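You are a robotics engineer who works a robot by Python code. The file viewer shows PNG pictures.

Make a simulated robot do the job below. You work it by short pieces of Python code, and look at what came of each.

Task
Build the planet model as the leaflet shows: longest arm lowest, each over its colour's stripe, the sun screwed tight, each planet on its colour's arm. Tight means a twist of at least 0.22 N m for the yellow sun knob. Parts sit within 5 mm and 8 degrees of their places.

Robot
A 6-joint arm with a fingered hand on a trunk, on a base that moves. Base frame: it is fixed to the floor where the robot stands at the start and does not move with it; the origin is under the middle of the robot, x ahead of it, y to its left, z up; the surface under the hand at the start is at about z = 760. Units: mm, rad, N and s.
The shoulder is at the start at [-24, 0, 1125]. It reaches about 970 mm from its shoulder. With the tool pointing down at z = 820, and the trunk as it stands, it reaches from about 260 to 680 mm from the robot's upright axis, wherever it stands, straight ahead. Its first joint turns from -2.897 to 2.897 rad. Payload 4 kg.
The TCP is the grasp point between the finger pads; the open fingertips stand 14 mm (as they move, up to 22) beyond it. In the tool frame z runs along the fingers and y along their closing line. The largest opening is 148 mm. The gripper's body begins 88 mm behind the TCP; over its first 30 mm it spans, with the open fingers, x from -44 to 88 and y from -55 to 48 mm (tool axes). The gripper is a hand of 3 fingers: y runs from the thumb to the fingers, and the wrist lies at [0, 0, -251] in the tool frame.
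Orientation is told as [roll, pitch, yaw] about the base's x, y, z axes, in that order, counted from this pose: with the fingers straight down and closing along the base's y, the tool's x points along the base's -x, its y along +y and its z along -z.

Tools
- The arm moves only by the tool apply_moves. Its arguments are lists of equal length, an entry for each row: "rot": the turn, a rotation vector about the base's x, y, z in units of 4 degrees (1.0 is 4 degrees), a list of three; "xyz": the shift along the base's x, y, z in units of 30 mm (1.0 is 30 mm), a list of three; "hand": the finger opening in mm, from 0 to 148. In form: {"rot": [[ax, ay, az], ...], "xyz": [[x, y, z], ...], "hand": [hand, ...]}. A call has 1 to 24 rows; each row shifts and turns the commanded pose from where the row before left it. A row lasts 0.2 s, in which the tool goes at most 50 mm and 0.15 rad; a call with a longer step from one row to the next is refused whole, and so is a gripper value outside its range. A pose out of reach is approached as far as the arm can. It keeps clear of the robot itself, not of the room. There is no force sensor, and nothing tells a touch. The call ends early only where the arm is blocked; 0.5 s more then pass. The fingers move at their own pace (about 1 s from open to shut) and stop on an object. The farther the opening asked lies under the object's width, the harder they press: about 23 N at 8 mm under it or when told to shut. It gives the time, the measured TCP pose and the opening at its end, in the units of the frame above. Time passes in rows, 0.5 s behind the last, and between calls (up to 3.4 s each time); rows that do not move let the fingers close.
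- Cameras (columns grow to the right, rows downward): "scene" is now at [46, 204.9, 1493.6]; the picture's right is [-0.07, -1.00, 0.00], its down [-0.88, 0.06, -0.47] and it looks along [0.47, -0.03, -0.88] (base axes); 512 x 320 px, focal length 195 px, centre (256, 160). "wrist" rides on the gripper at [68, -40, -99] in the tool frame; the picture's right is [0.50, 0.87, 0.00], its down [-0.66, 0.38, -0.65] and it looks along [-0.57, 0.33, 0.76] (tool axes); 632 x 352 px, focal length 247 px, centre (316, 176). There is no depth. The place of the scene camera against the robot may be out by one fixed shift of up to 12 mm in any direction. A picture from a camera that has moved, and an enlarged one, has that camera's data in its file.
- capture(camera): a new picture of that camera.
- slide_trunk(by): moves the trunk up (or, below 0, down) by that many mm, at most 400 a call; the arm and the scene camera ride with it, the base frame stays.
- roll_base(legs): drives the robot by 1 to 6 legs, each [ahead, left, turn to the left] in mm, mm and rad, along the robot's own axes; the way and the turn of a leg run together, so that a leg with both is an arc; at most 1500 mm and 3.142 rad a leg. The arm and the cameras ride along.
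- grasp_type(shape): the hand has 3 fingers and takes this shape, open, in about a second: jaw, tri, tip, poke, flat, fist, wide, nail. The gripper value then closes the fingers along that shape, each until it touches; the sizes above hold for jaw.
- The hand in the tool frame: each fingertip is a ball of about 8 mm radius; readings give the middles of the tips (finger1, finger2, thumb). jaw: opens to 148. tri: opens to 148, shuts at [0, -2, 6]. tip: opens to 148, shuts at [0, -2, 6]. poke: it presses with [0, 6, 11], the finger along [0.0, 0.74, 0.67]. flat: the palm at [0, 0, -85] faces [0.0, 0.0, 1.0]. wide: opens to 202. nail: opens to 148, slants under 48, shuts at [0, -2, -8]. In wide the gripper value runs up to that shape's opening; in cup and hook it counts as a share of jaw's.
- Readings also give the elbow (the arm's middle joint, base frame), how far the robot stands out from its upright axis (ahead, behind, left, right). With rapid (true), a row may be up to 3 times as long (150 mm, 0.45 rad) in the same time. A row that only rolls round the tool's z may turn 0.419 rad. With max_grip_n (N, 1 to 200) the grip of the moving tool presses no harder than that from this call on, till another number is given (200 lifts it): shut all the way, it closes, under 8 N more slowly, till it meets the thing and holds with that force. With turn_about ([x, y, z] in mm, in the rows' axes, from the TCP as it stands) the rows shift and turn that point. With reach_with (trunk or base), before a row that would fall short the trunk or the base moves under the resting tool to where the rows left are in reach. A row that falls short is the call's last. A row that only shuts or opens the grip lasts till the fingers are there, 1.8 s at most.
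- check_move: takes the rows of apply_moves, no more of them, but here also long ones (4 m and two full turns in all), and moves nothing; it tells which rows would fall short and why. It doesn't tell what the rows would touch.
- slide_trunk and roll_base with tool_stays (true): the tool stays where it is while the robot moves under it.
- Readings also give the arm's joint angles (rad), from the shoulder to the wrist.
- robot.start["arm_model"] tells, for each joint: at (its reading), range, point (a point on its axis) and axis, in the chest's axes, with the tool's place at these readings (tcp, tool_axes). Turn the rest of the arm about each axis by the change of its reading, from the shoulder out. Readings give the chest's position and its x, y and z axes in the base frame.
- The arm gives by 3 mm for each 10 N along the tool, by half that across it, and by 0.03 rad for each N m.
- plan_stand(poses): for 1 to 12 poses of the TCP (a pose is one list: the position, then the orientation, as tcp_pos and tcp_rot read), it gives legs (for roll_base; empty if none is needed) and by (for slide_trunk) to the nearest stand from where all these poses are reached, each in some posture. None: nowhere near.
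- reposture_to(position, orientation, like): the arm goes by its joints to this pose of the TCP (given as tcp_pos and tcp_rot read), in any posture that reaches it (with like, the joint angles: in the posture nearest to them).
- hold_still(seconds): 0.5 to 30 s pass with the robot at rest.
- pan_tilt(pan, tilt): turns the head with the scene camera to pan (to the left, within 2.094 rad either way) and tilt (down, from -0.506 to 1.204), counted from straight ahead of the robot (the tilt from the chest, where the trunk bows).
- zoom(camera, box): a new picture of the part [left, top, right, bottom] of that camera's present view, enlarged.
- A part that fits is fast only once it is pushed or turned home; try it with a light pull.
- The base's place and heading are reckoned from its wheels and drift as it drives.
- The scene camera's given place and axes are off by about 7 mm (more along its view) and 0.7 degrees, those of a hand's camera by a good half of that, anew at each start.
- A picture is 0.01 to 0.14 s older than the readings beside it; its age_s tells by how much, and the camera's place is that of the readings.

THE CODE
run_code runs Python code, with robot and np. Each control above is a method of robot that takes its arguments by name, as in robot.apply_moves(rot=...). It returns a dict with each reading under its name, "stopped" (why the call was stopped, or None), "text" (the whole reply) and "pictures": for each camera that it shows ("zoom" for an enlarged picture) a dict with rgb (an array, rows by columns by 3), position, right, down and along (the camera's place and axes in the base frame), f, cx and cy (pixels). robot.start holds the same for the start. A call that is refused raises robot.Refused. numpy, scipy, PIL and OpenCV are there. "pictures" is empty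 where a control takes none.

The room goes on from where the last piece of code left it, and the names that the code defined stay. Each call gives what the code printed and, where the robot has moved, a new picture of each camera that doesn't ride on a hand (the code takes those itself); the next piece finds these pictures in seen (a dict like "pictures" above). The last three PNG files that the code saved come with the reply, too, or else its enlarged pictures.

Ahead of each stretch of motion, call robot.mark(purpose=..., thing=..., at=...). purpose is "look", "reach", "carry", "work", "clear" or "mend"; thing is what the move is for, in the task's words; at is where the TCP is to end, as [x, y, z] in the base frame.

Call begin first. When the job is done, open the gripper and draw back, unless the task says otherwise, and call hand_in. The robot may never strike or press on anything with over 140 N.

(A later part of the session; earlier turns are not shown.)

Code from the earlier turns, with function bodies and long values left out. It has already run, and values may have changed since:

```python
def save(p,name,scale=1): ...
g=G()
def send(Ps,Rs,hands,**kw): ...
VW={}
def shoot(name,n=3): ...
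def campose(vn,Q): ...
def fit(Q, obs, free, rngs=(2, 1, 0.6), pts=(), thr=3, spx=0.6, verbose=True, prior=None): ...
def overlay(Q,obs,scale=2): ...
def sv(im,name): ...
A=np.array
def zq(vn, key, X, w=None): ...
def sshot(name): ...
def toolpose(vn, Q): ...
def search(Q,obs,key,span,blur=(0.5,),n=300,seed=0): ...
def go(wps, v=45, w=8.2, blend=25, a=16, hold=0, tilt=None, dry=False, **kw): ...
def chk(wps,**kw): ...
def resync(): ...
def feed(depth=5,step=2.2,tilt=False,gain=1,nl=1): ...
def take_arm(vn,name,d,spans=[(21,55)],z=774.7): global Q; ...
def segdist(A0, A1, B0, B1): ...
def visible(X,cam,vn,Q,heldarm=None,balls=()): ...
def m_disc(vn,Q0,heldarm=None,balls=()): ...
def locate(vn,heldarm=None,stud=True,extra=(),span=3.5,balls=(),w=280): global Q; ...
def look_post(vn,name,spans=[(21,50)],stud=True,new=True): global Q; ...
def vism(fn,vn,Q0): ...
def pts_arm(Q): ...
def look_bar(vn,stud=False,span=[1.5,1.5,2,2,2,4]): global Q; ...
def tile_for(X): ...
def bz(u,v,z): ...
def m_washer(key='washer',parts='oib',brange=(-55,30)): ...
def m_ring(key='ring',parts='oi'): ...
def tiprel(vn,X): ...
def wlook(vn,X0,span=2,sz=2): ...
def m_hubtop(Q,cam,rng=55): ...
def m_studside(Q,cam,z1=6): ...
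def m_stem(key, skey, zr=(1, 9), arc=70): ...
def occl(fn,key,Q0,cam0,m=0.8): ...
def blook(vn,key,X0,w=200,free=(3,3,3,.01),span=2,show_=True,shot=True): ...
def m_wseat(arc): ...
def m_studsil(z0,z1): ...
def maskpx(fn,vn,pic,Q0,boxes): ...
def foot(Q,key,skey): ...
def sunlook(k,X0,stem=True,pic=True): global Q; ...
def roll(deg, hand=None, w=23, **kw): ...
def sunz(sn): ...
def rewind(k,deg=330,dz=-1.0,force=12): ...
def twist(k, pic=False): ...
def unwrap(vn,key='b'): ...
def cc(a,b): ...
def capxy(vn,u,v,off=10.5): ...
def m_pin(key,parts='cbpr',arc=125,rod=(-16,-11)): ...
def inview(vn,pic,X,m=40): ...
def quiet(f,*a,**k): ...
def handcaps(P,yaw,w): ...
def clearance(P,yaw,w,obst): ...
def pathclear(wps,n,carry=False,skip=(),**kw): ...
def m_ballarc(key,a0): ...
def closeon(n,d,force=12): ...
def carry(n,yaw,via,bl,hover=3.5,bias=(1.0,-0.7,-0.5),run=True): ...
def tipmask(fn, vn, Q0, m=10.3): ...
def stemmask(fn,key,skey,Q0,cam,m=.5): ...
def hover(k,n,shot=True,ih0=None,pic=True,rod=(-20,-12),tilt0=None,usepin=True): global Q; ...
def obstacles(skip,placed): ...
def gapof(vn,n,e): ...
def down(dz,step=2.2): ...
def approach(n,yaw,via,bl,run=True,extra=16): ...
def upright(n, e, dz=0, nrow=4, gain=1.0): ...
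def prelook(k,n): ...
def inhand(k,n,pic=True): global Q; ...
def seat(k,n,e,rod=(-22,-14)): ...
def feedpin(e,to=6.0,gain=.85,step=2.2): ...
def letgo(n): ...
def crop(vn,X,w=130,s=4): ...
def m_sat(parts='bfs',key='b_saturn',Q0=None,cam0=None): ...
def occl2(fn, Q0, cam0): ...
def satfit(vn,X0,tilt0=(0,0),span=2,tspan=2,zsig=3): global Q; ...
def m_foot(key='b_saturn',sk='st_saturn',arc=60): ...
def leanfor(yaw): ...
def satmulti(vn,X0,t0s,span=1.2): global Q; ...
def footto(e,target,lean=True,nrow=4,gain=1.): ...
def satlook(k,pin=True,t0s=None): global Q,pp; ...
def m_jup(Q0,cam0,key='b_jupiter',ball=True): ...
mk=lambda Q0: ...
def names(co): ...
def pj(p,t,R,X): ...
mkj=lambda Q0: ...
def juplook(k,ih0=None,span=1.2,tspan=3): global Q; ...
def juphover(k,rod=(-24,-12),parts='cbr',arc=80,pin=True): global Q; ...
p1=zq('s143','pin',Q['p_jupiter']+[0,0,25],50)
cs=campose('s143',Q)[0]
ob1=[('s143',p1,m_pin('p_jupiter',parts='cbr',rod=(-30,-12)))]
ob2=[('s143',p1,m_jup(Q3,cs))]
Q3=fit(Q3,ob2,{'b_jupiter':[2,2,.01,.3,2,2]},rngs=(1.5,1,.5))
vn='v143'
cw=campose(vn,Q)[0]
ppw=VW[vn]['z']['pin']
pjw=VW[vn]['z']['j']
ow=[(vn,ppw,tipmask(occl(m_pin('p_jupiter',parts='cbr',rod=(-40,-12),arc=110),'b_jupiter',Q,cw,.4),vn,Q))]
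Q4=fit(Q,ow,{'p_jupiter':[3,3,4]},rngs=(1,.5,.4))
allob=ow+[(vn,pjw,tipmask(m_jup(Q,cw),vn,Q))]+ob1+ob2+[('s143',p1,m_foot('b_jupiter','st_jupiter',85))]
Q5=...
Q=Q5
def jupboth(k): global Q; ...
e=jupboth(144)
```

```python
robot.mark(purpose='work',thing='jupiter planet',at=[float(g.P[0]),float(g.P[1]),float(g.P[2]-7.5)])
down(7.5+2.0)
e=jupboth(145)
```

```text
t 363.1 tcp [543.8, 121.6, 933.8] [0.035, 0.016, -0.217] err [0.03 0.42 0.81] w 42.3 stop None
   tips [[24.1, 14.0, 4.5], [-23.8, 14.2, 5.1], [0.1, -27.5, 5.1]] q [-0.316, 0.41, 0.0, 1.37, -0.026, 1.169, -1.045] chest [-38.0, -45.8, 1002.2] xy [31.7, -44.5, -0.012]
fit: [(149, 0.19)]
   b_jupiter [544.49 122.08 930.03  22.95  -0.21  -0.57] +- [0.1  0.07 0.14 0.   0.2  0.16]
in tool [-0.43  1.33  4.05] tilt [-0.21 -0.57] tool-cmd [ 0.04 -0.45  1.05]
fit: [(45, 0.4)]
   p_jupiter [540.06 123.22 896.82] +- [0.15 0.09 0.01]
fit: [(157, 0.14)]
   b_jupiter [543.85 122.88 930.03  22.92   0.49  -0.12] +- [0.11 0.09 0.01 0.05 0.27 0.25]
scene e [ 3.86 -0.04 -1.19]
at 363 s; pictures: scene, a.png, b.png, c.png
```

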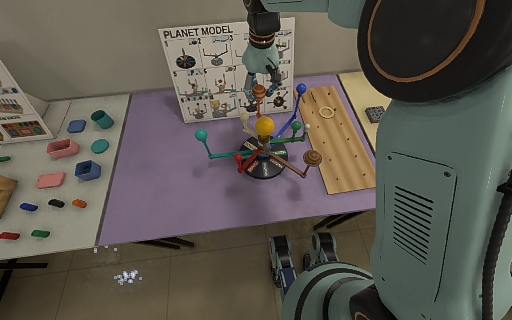

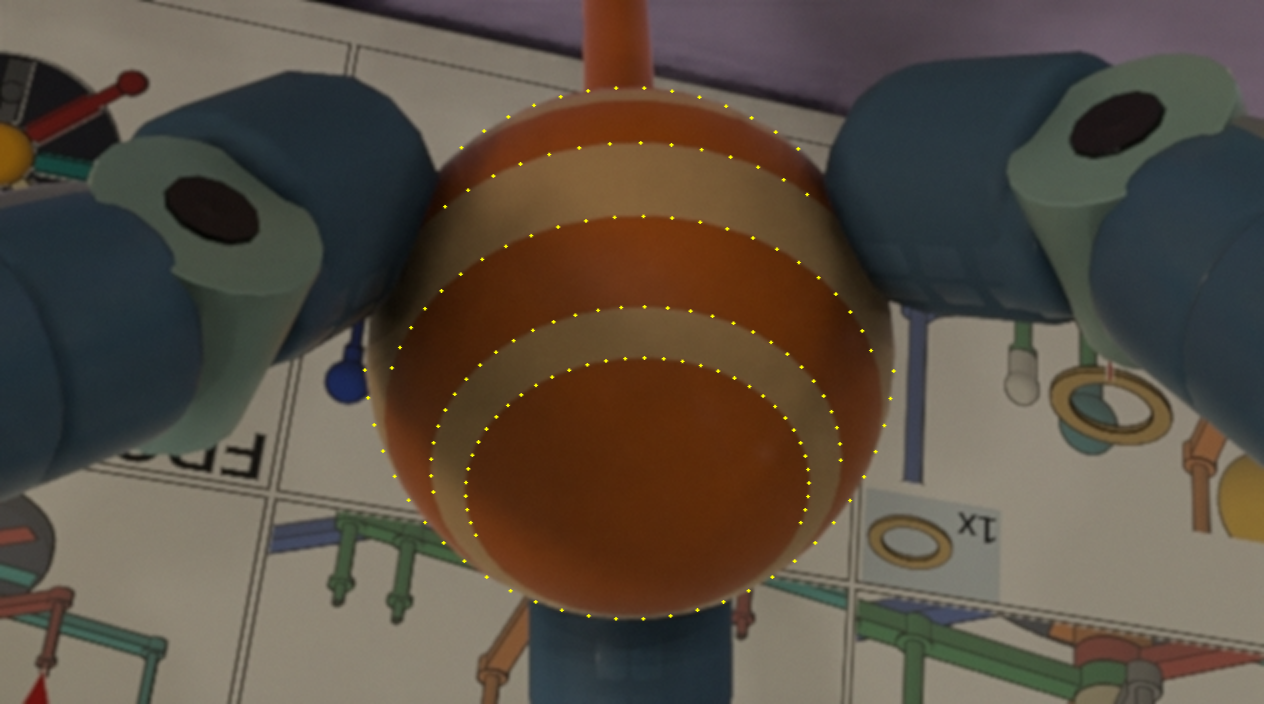

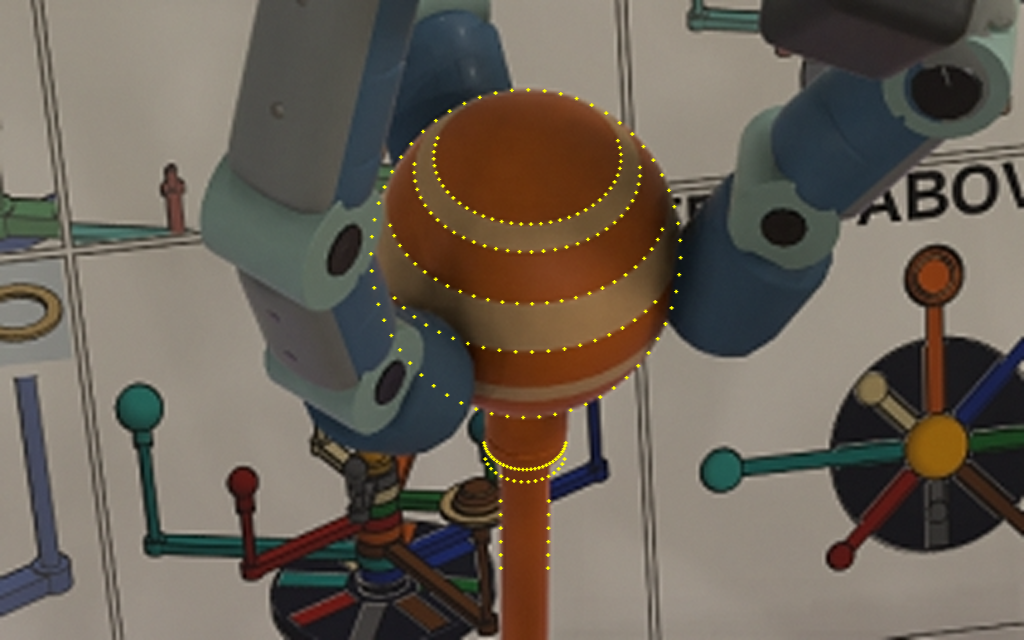

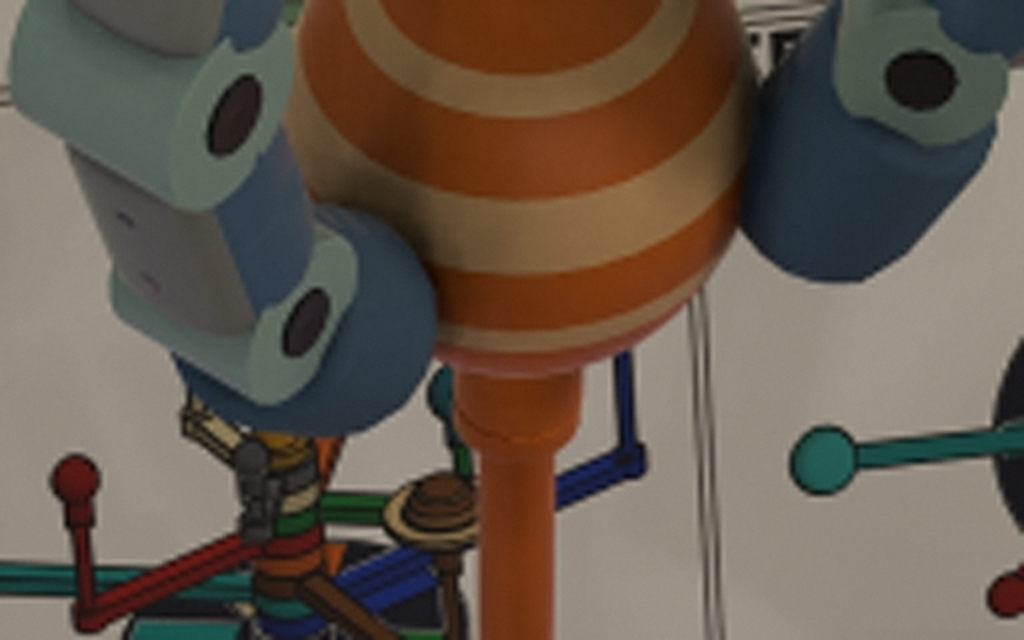

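```python
for k_,V in VW.items():
    if V.get('st',{}).get('shape')=='nail' and k_[0]=='v': print(k_,V['st']['tcp_pos'],V['st']['grip_width'],V['st']['fingertips'],list(V['z']))
for P_,R_,s_ in g.log:
    if s_.get('shape')=='nail': print(s_['time'],np.round(P_,1),s_['tcp_pos'],s_['grip_width'],s_['fingertips'])
print({k:Q[k] for k in Q if k.startswith('wa') or k.startswith('wd') or k in('ring','rdim')})
pr=zq('s145','ring',Q['ring'][:3],50);save(pr,'c.png',3)
```

```text
v65 [645.2, -136.5, 814.9] 40.0 [[21.4, 13.3, -9.5], [-23.1, 13.4, -9.7], [-0.6, -28.1, -9.1]] ['washer']
v66 [648.0, -135.1, 768.6] 48.1 [[26.9, 16.0, -7.5], [-26.4, 16.3, -8.8], [0.8, -32.2, -8.3]] ['washer']
v67 [645.8, -135.5, 766.3] 37.2 [[21.8, 12.6, -8.6], [-21.8, 12.7, -9.0], [-0.5, -24.0, -9.2]] ['washer']
v68 [645.8, -135.5, 766.3] 37.2 [[21.8, 12.6, -8.6], [-21.8, 12.7, -9.0], [-0.5, -24.0, -9.2]] ['washer']
v69 [645.8, -134.5, 765.8] 28.1 [[18.7, 10.1, -10.1], [-18.9, 10.0, -8.3], [0.3, -19.5, -10.1]] ['washer']
v70 [644.8, -135.3, 786.4] 26.3 [[18.0, 10.4, -8.9], [-19.4, 11.0, -8.4], [0.2, -19.4, -9.1]] ['washer']
v71 [410.2, 118.7, 906.6] 26.5 [[18.0, 10.4, -8.9], [-19.4, 11.0, -8.4], [-1.4, -17.7, -9.2]] ['disc', 'w']
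v72 [410.2, 117.0, 881.1] 26.3 [[18.0, 10.4, -8.9], [-19.4, 11.0, -8.4], [-1.4, -17.7, -9.2]] ['disc', 'w']
v73 [418.0, 109.1, 944.5] 57.5 [[32.0, 18.7, -2.4], [-31.3, 18.7, -2.4], [0.0, -37.0, -3.4]] ['disc', 'hub']
164.5 [ 646.5 -135.5  816. ] [645.2, -136.5, 814.9] 40.0 [[21.4, 13.3, -9.5], [-23.1, 13.4, -9.7], [-0.6, -28.1, -9.1]]
166.1 [ 647.7 -135.2  767.7] [648.0, -135.1, 768.6] 48.1 [[26.9, 16.0, -7.5], [-26.4, 16.3, -8.8], [0.8, -32.2, -8.3]]
166.7 [ 645.5 -135.8  765.5] [646.4, -135.2, 767.4] 48.5 [[27.2, 15.5, -9.8], [-28.1, 15.3, -7.9], [0.8, -32.2, -8.3]]
167.4 [ 645.5 -135.8  765.5] [645.8, -135.5, 766.3] 37.2 [[21.8, 12.6, -8.6], [-21.8, 12.7, -9.0], [-0.5, -24.0, -9.2]]
168.7 [ 646.  -135.3  766.3] [645.8, -134.5, 765.8] 28.1 [[18.7, 10.1, -10.1], [-18.9, 10.0, -8.3], [0.3, -19.5, -10.1]]
169.5 [ 646.  -135.3  766.3] [645.8, -134.5, 766.1] 27.4 [[18.0, 10.4, -8.9], [-18.9, 10.0, -8.3], [0.3, -19.5, -10.1]]
170.6 [ 646.  -135.3  786.3] [644.8, -135.3, 786.4] 26.3 [[18.0, 10.4, -8.9], [-19.4, 11.0, -8.4], [0.2, -19.4, -9.1]]
174.9 [410.4 116.8 905.8] [410.2, 118.7, 906.6] 26.5 [[18.0, 10.4, -8.9], [-19.4, 11.0, -8.4], [-1.4, -17.7, -9.2]]
177.2 [410.1 116.2 881.4] [410.2, 117.0, 881.1] 26.3 [[18.0, 10.4, -8.9], [-19.4, 11.0, -8.4], [-1.4, -17.7, -9.2]]
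178.5 [410.1 116.2 881.9] [410.2, 117.0, 881.3] 42.3 [[25.3, 14.5, -8.4], [-25.5, 15.2, -7.7], [-0.9, -29.9, -7.8]]
179.8 [418.1 108.2 945. ] [418.0, 109.1, 944.5] 57.5 [[32.0, 18.7, -2.4], [-31.3, 18.7, -2.4], [0.0, -37.0, -3.4]]
{'washer': array([413.41, 117.62, 888.21]), 'wdim': array([15.17,  5.21,  7.59]), 'ring': array([ 581.74, -147.01,  770.72]), 'rdim': array([29.1, 19.6,  4. ])}
at 363 s; pictures: c.png
```

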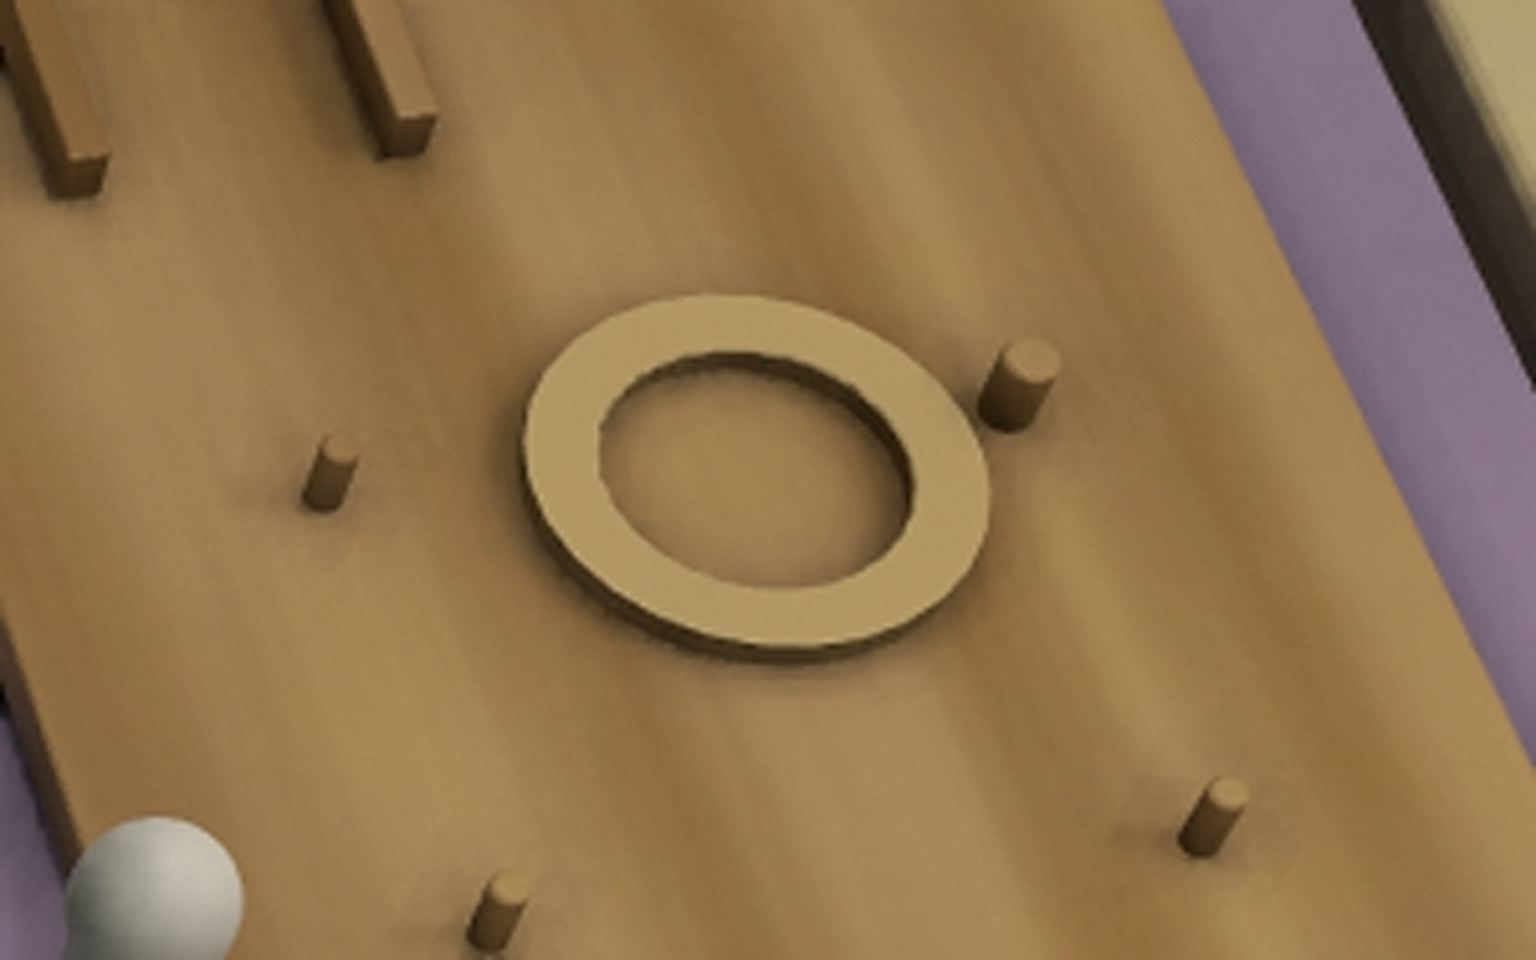

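```python
from PIL import Image
ims=[VW[k]['full']['rgb'] for k in('v66','v70','v73','v72')]
Image.fromarray(np.vstack([np.hstack(ims[:2]),np.hstack(ims[2:])])).resize((1896,1056),Image.LANCZOS).save('a.png')
save(VW['v70']['z']['washer'],'b.png',2);save(VW['v69']['z']['washer'],'c.png',2)
print(robot.start['text'][:3000])
```

```text
time: 0.0
tcp_pos: [390.7, -133.1, 1063.5]
tcp_rot: [0.0, -0.001, -0.001]
grip_width: 147.8
shape: jaw
fingertips: [[70.8, 40.6, 6.7], [-70.4, 40.6, 5.7], [0.1, -81.9, 6.3]]
joint angles: [0.332, 0.122, 0.0, 1.927, 0.052, 0.969, -1.929]
elbow: [101.3, -28.7, 1477.1]
trunk travel left (down, up): [-275.0, 42.0]
robot x, y, heading: [-0.6, 4.3, 0.002]
stands out: [472.0, 278.0, 339.0, 260.0]
chest position: [-54.8, -1.3, 1129.7]
chest axes: [[0.9912, 0.0, -0.1322], [0.0, 1.0, 0.0], [0.1322, 0.0, 0.9912]]
head pan, tilt: [-0.07, 1.08]
at 363 s; pictures: a.png, b.png, c.png
```

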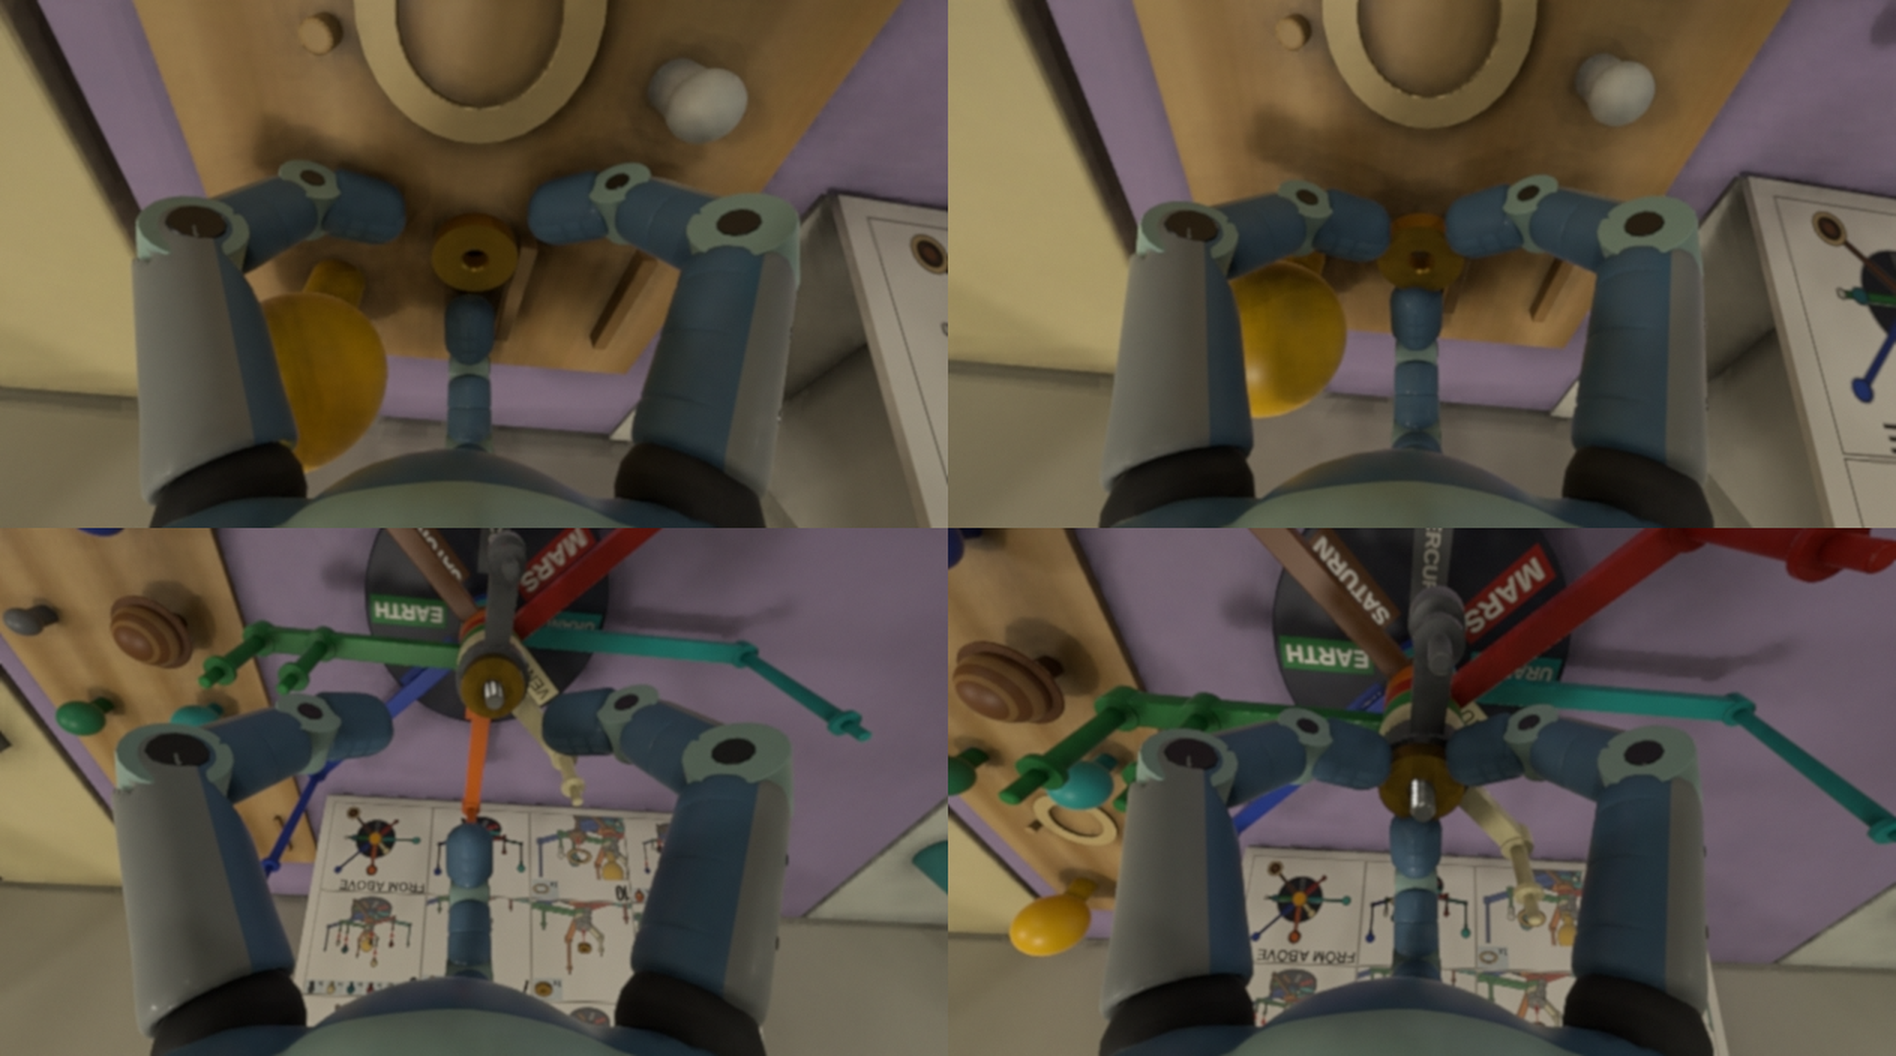

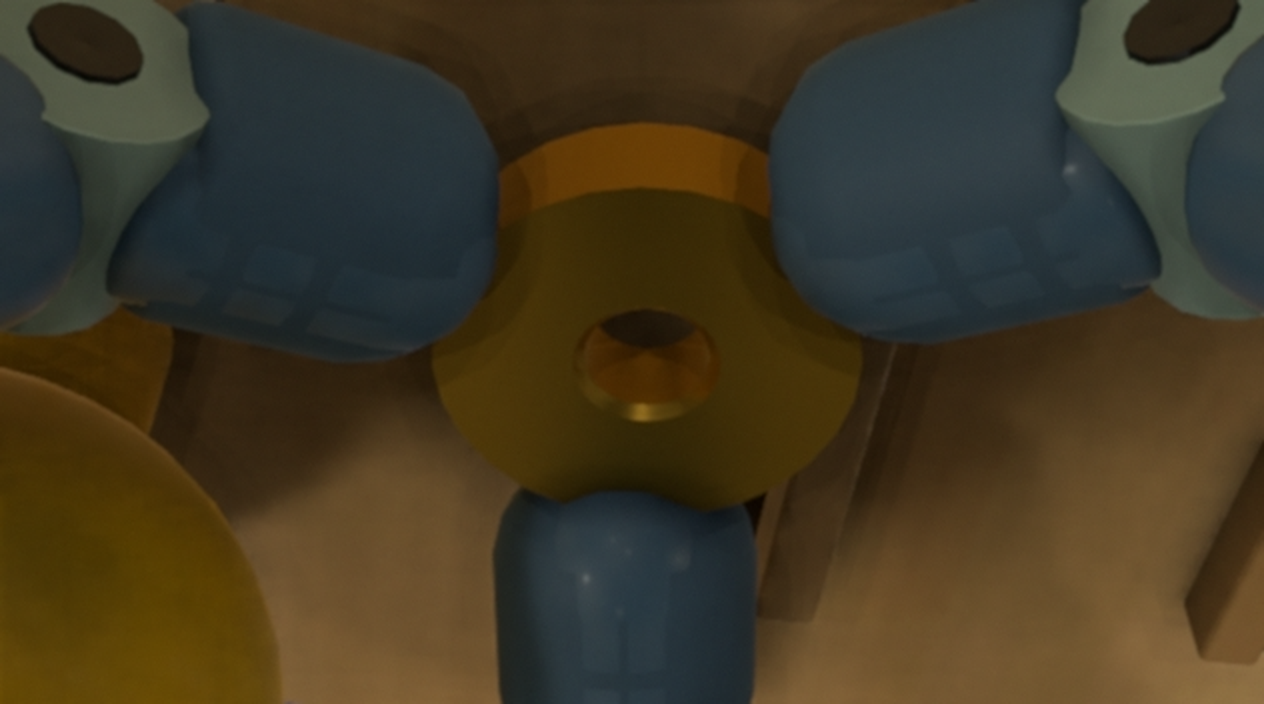

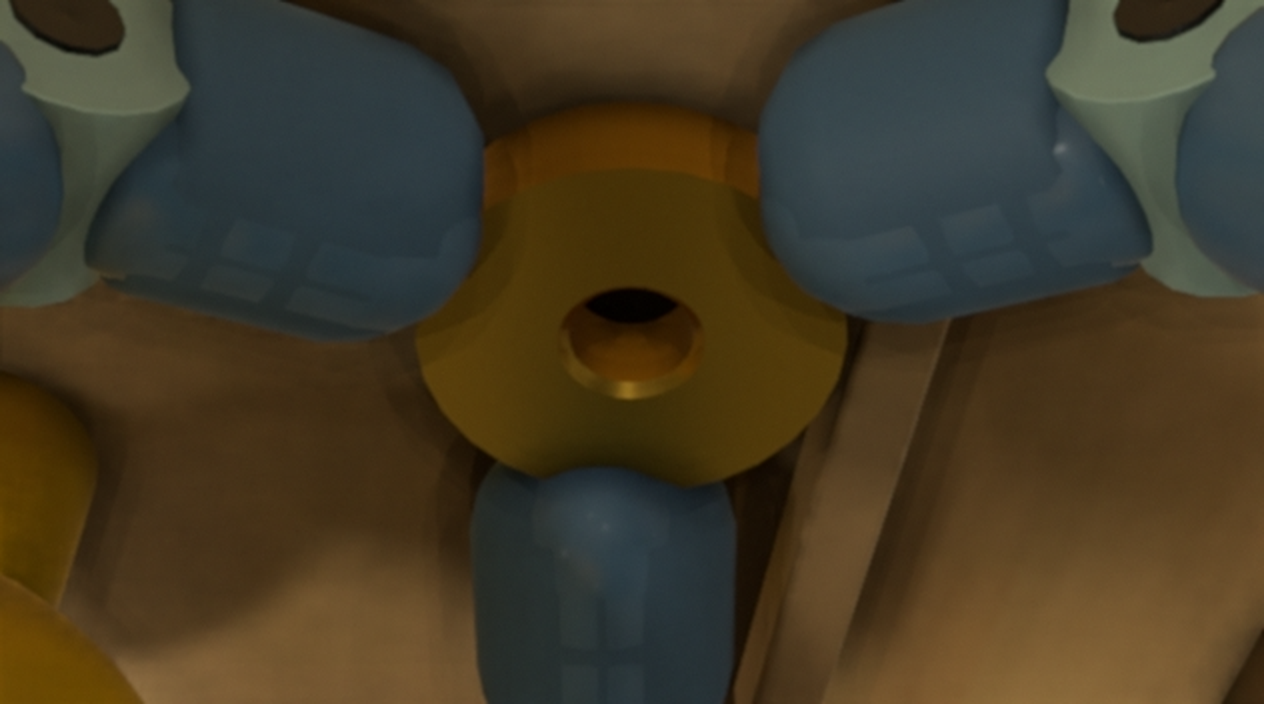

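```python
Q['p_jupiter']=A([544.3,122.7,895.3]);Q['st_jupiter']=A([6.42,34.3])
w=letgo('jupiter');print(w)
ringc=A([581.8,-146.8])
wps=[[g.P[0]+.5,g.P[1]+1,980,g.yaw,w,25],[566,-60,982,-22,w],[ringc[0]-.5,ringc[1]+2,890,-30,w],[ringc[0]-.5,ringc[1]+.7,812,-30,w,30]];bl=[14,45,30]
c=pathclear(wps,'none',blend=bl) if False else None
Q['p_none']=A([0,0,0.]);c=pathclear(wps,'none',blend=bl);chk(wps,blend=bl)
```

```text
t 364.1 tcp [543.7, 121.5, 933.6] [0.033, 0.017, -0.216] err [-0.07  0.32 -0.39] w 60.5 stop None
   tips [[32.1, 18.4, 5.6], [-32.0, 19.3, 4.6], [0.7, -37.2, 4.7]] q [-0.316, 0.412, 0.0, 1.368, -0.026, 1.171, -1.045] chest [-37.9, -45.7, 1002.2] xy [31.7, -44.5, -0.012]
59
clearance (np.float64(3.8), 'jupiter', array([544., 121., 938., -12.])) rows 13
13 every row is in reach
at 364 s; pictures: scene
```

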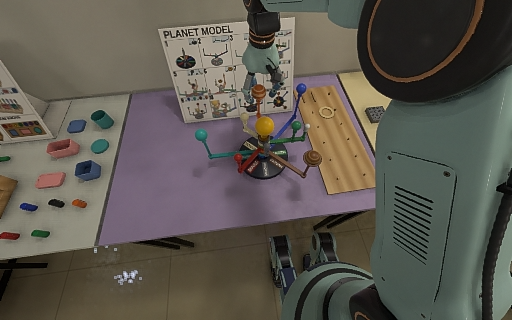

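```python
robot.mark(purpose='reach',thing='ring',at=[581.8,-146.8,772.0])
go(wps,blend=bl)
r=robot.grasp_type(shape='nail');g.st=r;g.hand=148;print(r['stopped'],r['fingertips'],r['tcp_pos'])
shoot('v146',0);Q['n_v146']=np.zeros(6);save(VW['v146']['full'],'a.png',2)
pr=zq('v146','ring',Q['ring'][:3],170)
obr=[('v146',pr,m_ring('ring','oi'))]
Q=search(Q,obr,'ring',[3,3,.01]);Q=fit(Q,obr,{'ring':[3,3,.01],'rdim':[.5,.5,.001]},rngs=(2,1,.5))
sv(overlay(Q,obr),'b.png');P,R=toolpose('v146',Q);print('tool-cmd',P-g.P)
```

```text
t 367.1 tcp [580.0, -145.5, 811.5] [0.002, 0.002, -0.527] err [-1.3  0.6 -0.5] w 57.2 stop None
   tips [[32.1, 18.4, 5.6], [-31.5, 18.3, 5.7], [0.0, -37.6, 6.4]] q [0.164, 0.599, 0.0, 1.393, 0.042, 0.955, -1.241] chest [-37.8, -45.8, 1002.2] xy [31.7, -44.5, -0.012]
None [[69.9, 40.9, 6.5], [-69.6, 40.8, 6.0], [-0.4, -80.4, 5.9]] [580.9, -144.8, 811.7]
fit: [(132, 0.45)]
   ring [ 582.06 -145.36  770.72] +- [0.04 0.03 0.01]
   rdim [29.07 19.51  4.  ] +- [0.03 0.04 0.  ]
tool-cmd [-0.71  0.28 -0.64]
at 368 s; pictures: scene, a.png, b.png
```

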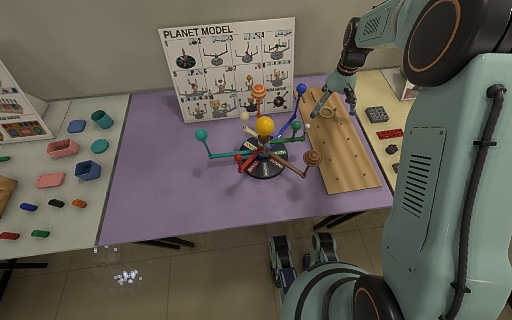

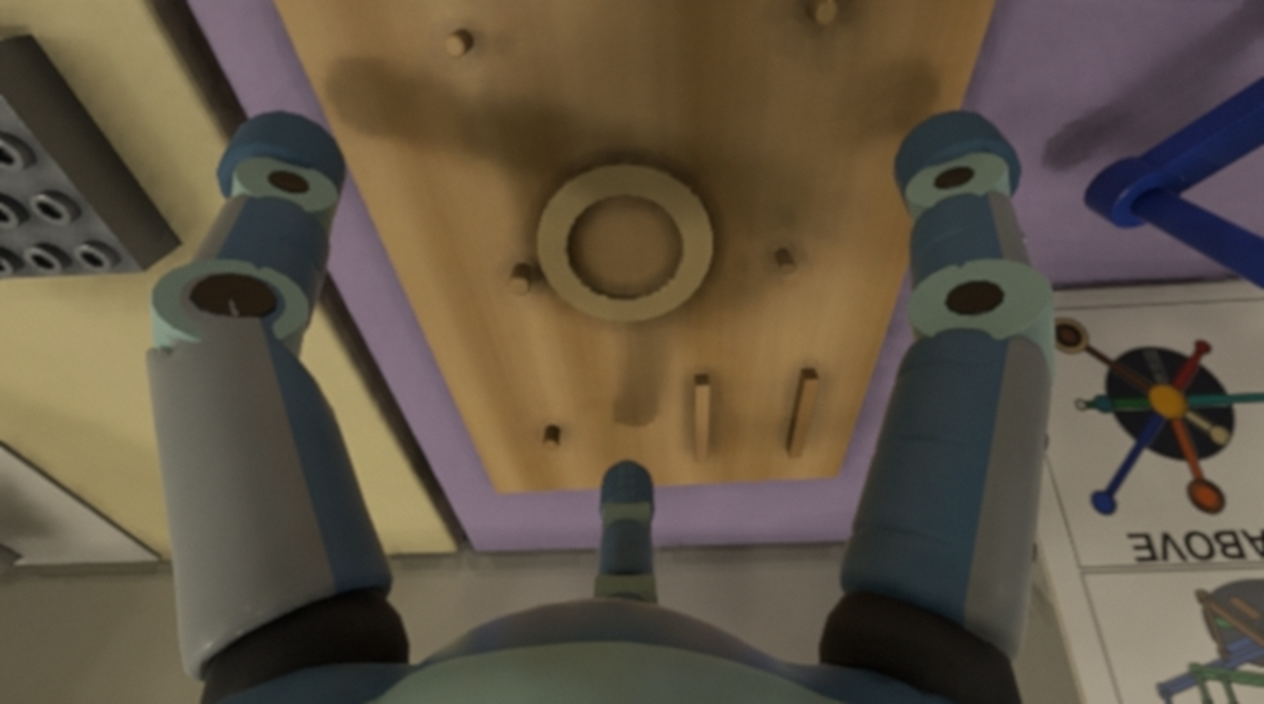

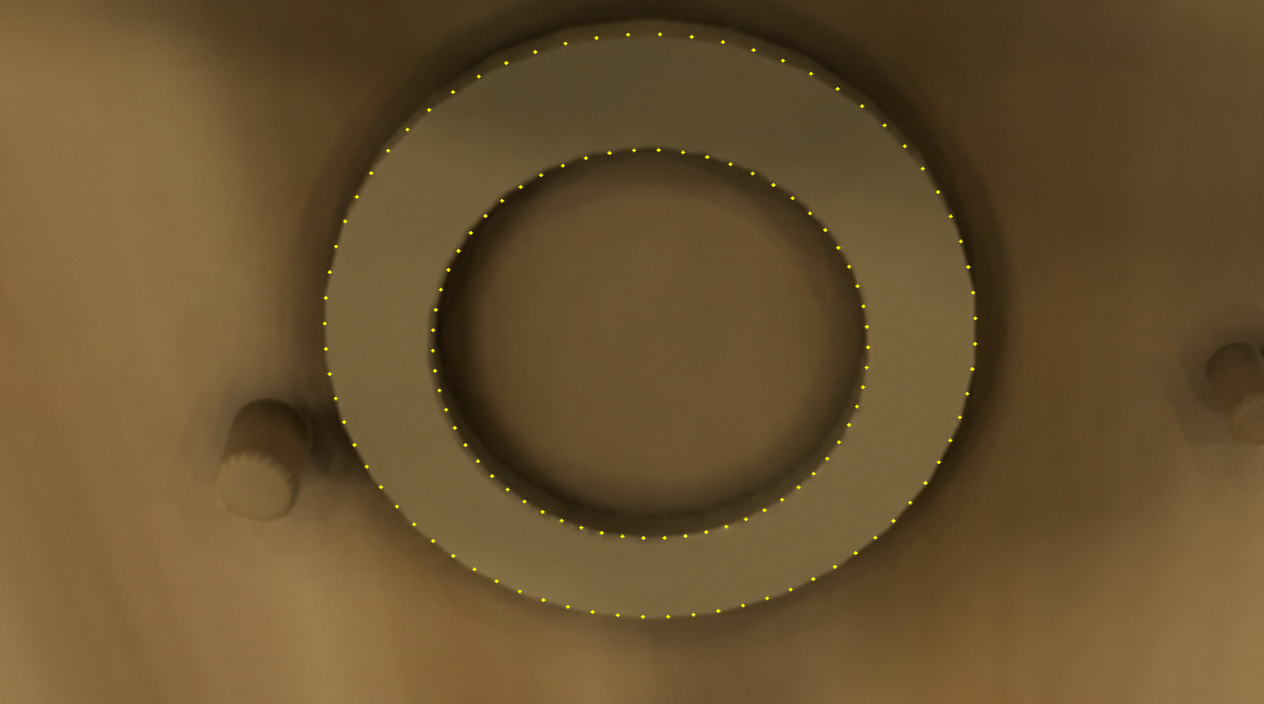

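```python
c1=A([-.55,1.0,0]);bias=P-g.P
T=np.r_[Q['ring'][:2],778.3]-g.R@c1-bias*[.7,.7,1];print(T)
P0=g.P.copy()
send([P0+(T-P0)*A([min(1,2*s),min(1,2*s),s]) for s in (.1,.3,.55,.78,.93,1)],[g.R]*6,[63]*6)
def ringlook(k,zfree=False,X0=None,span=(2,2,.01),tilt=False,w=200):
    global Q
    vn='v%d'%k;shoot(vn,0);Q['n_'+vn]=np.zeros(6);P,R=toolpose(vn,Q)
    if X0 is not None: Q['ring']=np.r_[P+R@A(X0),0,0]
    Q['ring']=np.r_[Q['ring'],0,0][:5]
    pr=zq(vn,'ring',Q['ring'][:3],w);mk=lambda Q0:[(vn,pr,nailmask(m_ring('ring','oi'),vn,Q0))]
    ts=3 if tilt else .001
    Q=search(Q,mk(Q),'ring',list(span)+[ts,ts]);Q=fit(Q,mk(Q),{'ring':[3,3,3 if zfree else .01,ts*2,ts*2]},rngs=(2,1,.5))
    sv(overlay(Q,mk(Q)),'b.png');g.rin=R.T@(Q['ring'][:3]-P);print('ring top centre in tool',g.rin,'tool-cmd',P-g.P,'tool',P)
def nailmask(fn,vn,Q0):
    t,_=campose(vn,Q0);X=fn(Q0,t)[0];P,Rt=toolpose(vn,Q0);ok=np.ones(len(X),bool)
    for tip in VW[vn]['st']['fingertips']:
        tip=A(tip,float);e=A([tip[0],tip[1],0]);e/=np.linalg.norm(e);a=P+Rt@(tip+c1);b=P+Rt@(tip+c1+e*22-[0,0,12])
        ok&=segdist(t,X,a,b)>(10.8 if tip[0]>-10 else 8)
    return lambda Q,cam:fn(Q,cam)[:2]+(ok,)
ringlook(147,zfree=True,span=(2,2,1));save(VW['v147']['full'],'a.png',2)
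```

```text
[ 581.58 -146.15  778.94]
t 369.8 tcp [582.3, -147.1, 779.4] [-0.007, -0.002, -0.528] err [ 0.72 -0.95  0.46] w 65.2 stop None
   tips [[34.2, 18.5, 1.4], [-34.4, 20.2, 0.7], [-0.6, -43.7, 2.7]] q [0.159, 0.651, 0.0, 1.395, 0.03, 0.902, -1.229] chest [-38.2, -45.8, 1002.1] xy [31.7, -44.6, -0.012]
fit: [(126, 0.49)]
   ring [ 581.96 -146.86  771.56   -0.     -0.  ] +- [0.09 0.04 0.12 0.   0.  ]
ring top centre in tool [0.64 0.68 8.71] tool-cmd [ 0.62 -1.56  1.34] tool [ 582.2  -147.71  780.28]
at 370 s; pictures: scene, b.png, a.png
```

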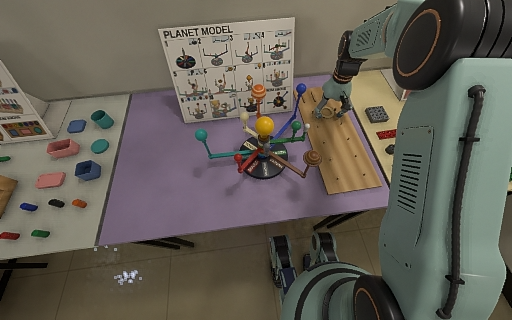

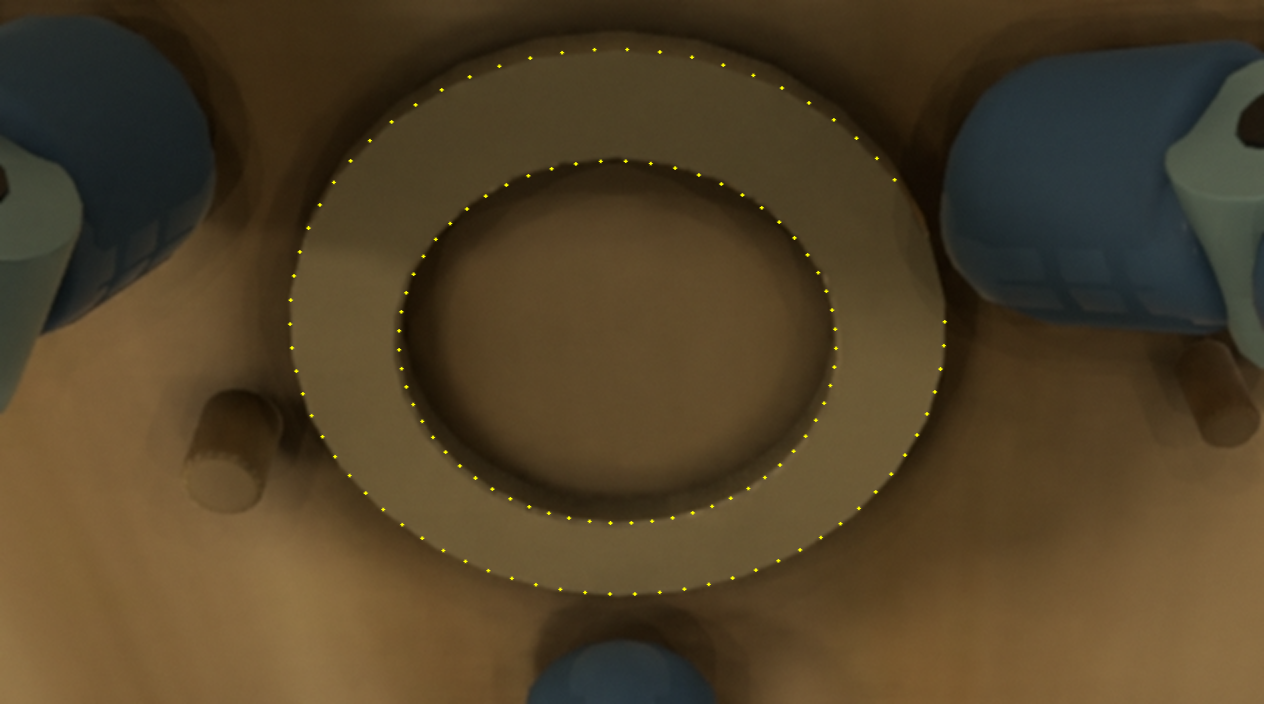

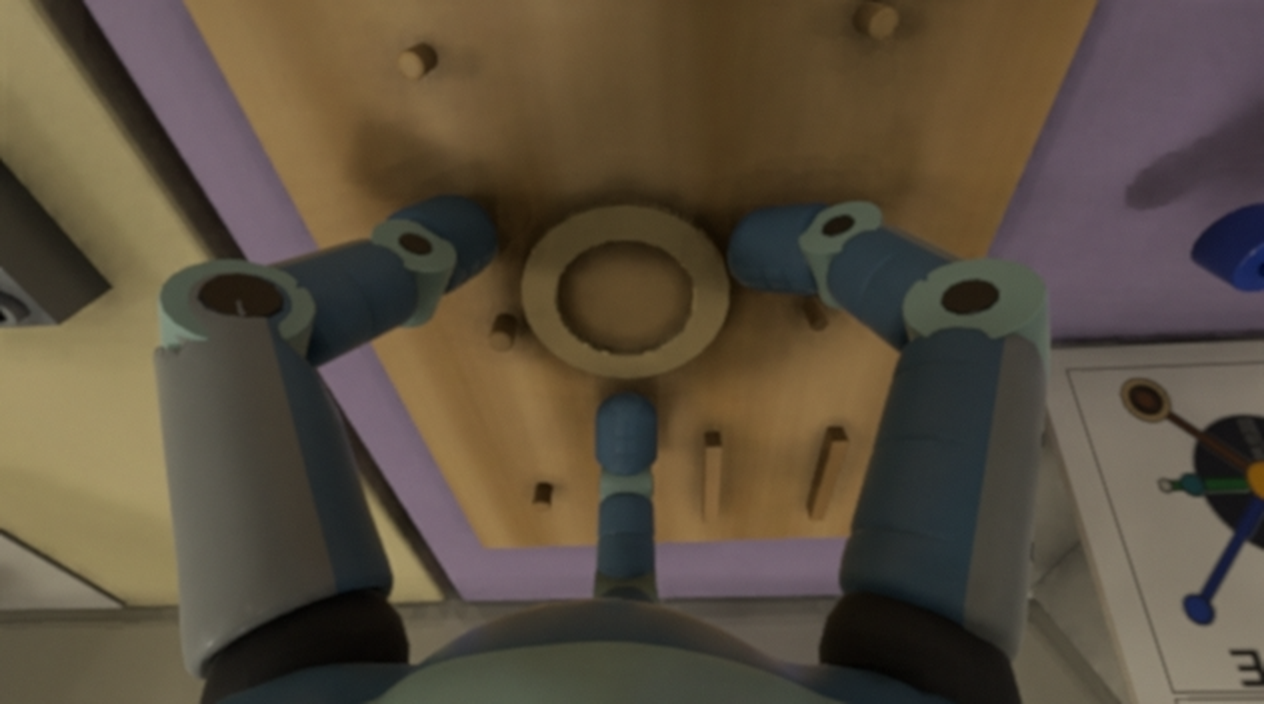

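```python
P0=g.P.copy();dxy=g.R@A([1.2,-.3,0])*.3
send([P0+dxy*.5+[0,0,.3],P0+dxy+[0,0,0],P0+dxy-[0,0,1.8],P0+dxy-[0,0,3.6]],[g.R]*4,[58]*4)
ringlook(148,zfree=True,span=(2,2,1))
```

```text
t 371.7 tcp [581.8, -145.6, 774.8] [0.005, -0.001, -0.527] err [ 0.58  0.45 -0.54] w 57.8 stop None
   tips [[31.6, 19.3, -1.9], [-32.3, 19.5, -1.9], [0.8, -36.4, -3.3]] q [0.161, 0.654, 0.0, 1.405, 0.044, 0.885, -1.241] chest [-38.1, -45.7, 1002.2] xy [31.7, -44.5, -0.012]
fit: [(123, 0.6)]
   ring [ 585.78 -141.47  771.54   -0.      0.  ] +- [0.1  0.04 0.13 0.   0.  ]
ring top centre in tool [-0.6   5.98  3.95] tool-cmd [ 1.01 -0.29  0.14] tool [ 582.23 -146.34  775.47]
at 372 s; pictures: scene, b.png
```

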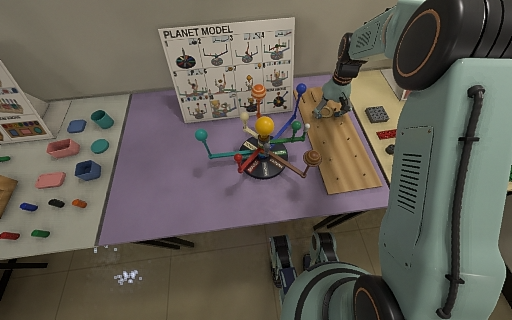

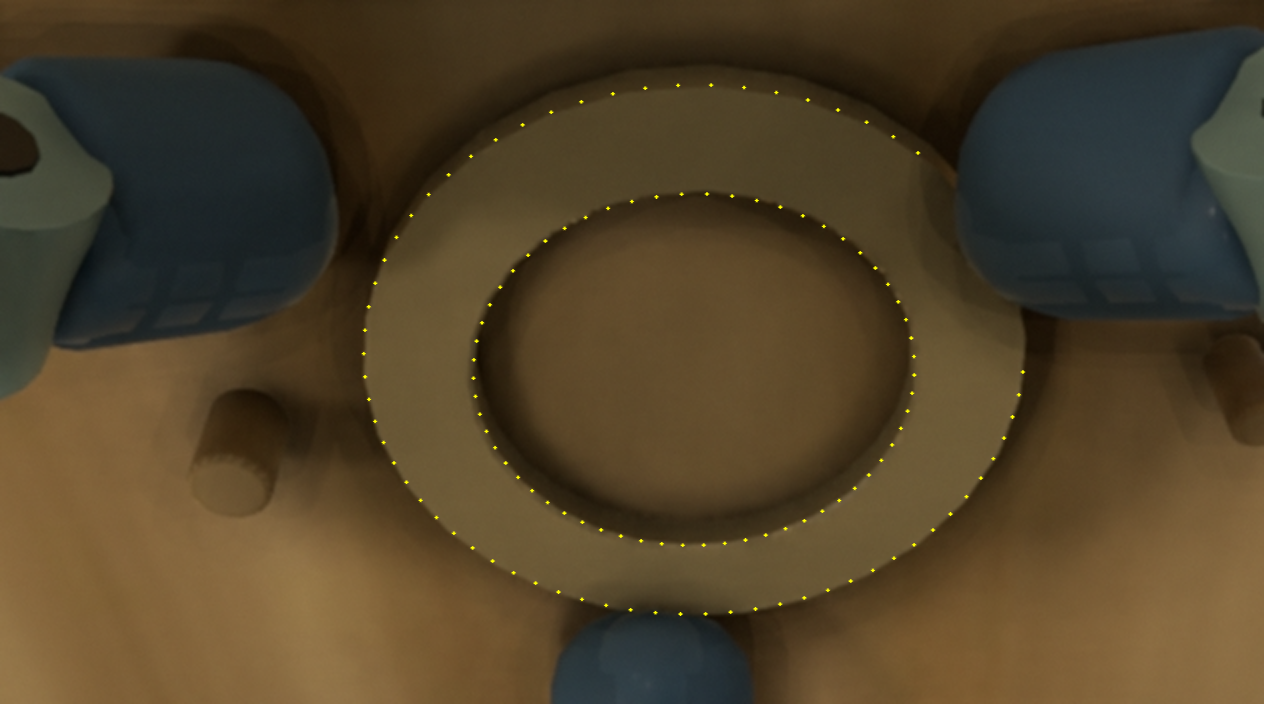

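```python
P0=g.P.copy();dxy=g.R@A([0,3.8,0]);dxy[2]=0
zs=[0,1.2,2.8,4.2,5.2,5.2,5.2]
send([P0+dxy*(.8 if i==0 else 1)-[0,0,z] for i,z in enumerate(zs)],[g.R]*7,[58]+[48]*6,max_grip_n=6)
ringlook(149,zfree=True,span=(3,3,1),tilt=True)
```

```text
t 373.5 tcp [583.9, -139.5, 771.2] [0.004, 0.002, -0.526] err [0.78 3.26 1.06] w 48.7 stop None
   tips [[26.5, 15.8, -9.1], [-28.4, 16.2, -8.1], [0.2, -32.2, -9.3]] q [0.154, 0.663, 0.0, 1.398, 0.044, 0.883, -1.234] chest [-38.0, -45.7, 1002.2] xy [31.7, -44.5, -0.012]
fit: [(27, 0.75)]
   ring [ 582.66 -137.33  772.25   -0.66    1.49] +- [0.41 0.11 0.6  0.51 0.68]
ring top centre in tool [ 3.45  3.54 -1.66] tool-cmd [0.75 0.64 0.43] tool [ 583.87 -142.12  770.57]
at 374 s; pictures: scene, b.png
```

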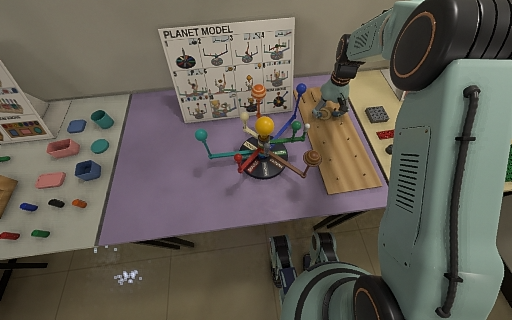

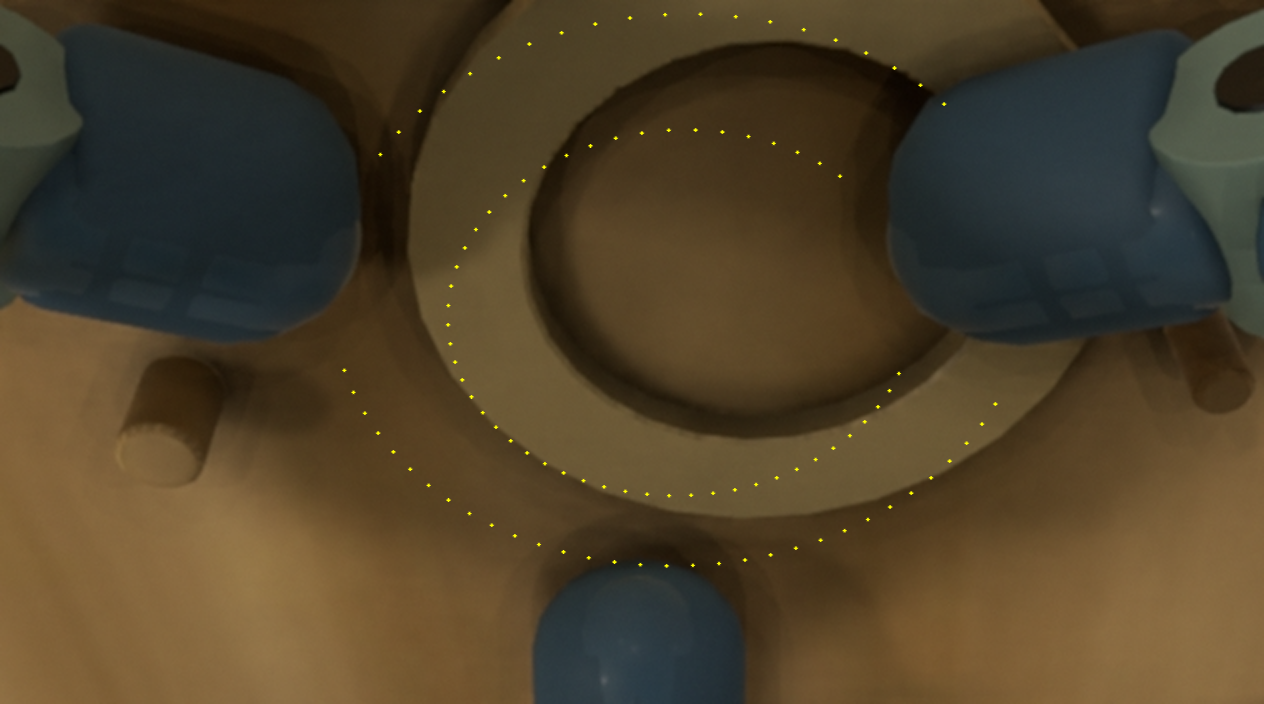

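```python
vn='v149';P,R=toolpose(vn,Q)
Q['ring']=np.r_[P+R@A([12,5,-1]),0,0]
pr=zq(vn,'ring2',Q['ring'][:3],240);mk=lambda Q0:[(vn,pr,nailmask(m_ring('ring','oi'),vn,Q0))]
Q=search(Q,mk(Q),'ring',[4,4,1,.01,.01],n=1500);Q=fit(Q,mk(Q),{'ring':[3,3,3,4,4]},rngs=(2,1,.5));Q=fit(Q,mk(Q),{'ring':[3,3,3,4,4]},rngs=(1,.5))
sv(overlay(Q,mk(Q)),'a.png');print(R.T@(Q['ring'][:3]-P))
sshot('s149');Q['n_s149']=np.zeros(6);save(zq('s149','ring',Q['ring'][:3],45),'b.png',3)
```

```text
fit: [(103, 0.52)]
   ring [ 576.56 -130.52  770.91   -0.06   -0.19] +- [0.22 0.05 0.36 0.29 0.38]
fit: [(103, 0.53)]
   ring [ 576.58 -130.52  770.89   -0.06   -0.21] +- [0.22 0.05 0.36 0.29 0.38]
[12.13  6.37 -0.29]
at 374 s; pictures: a.png, b.png
```

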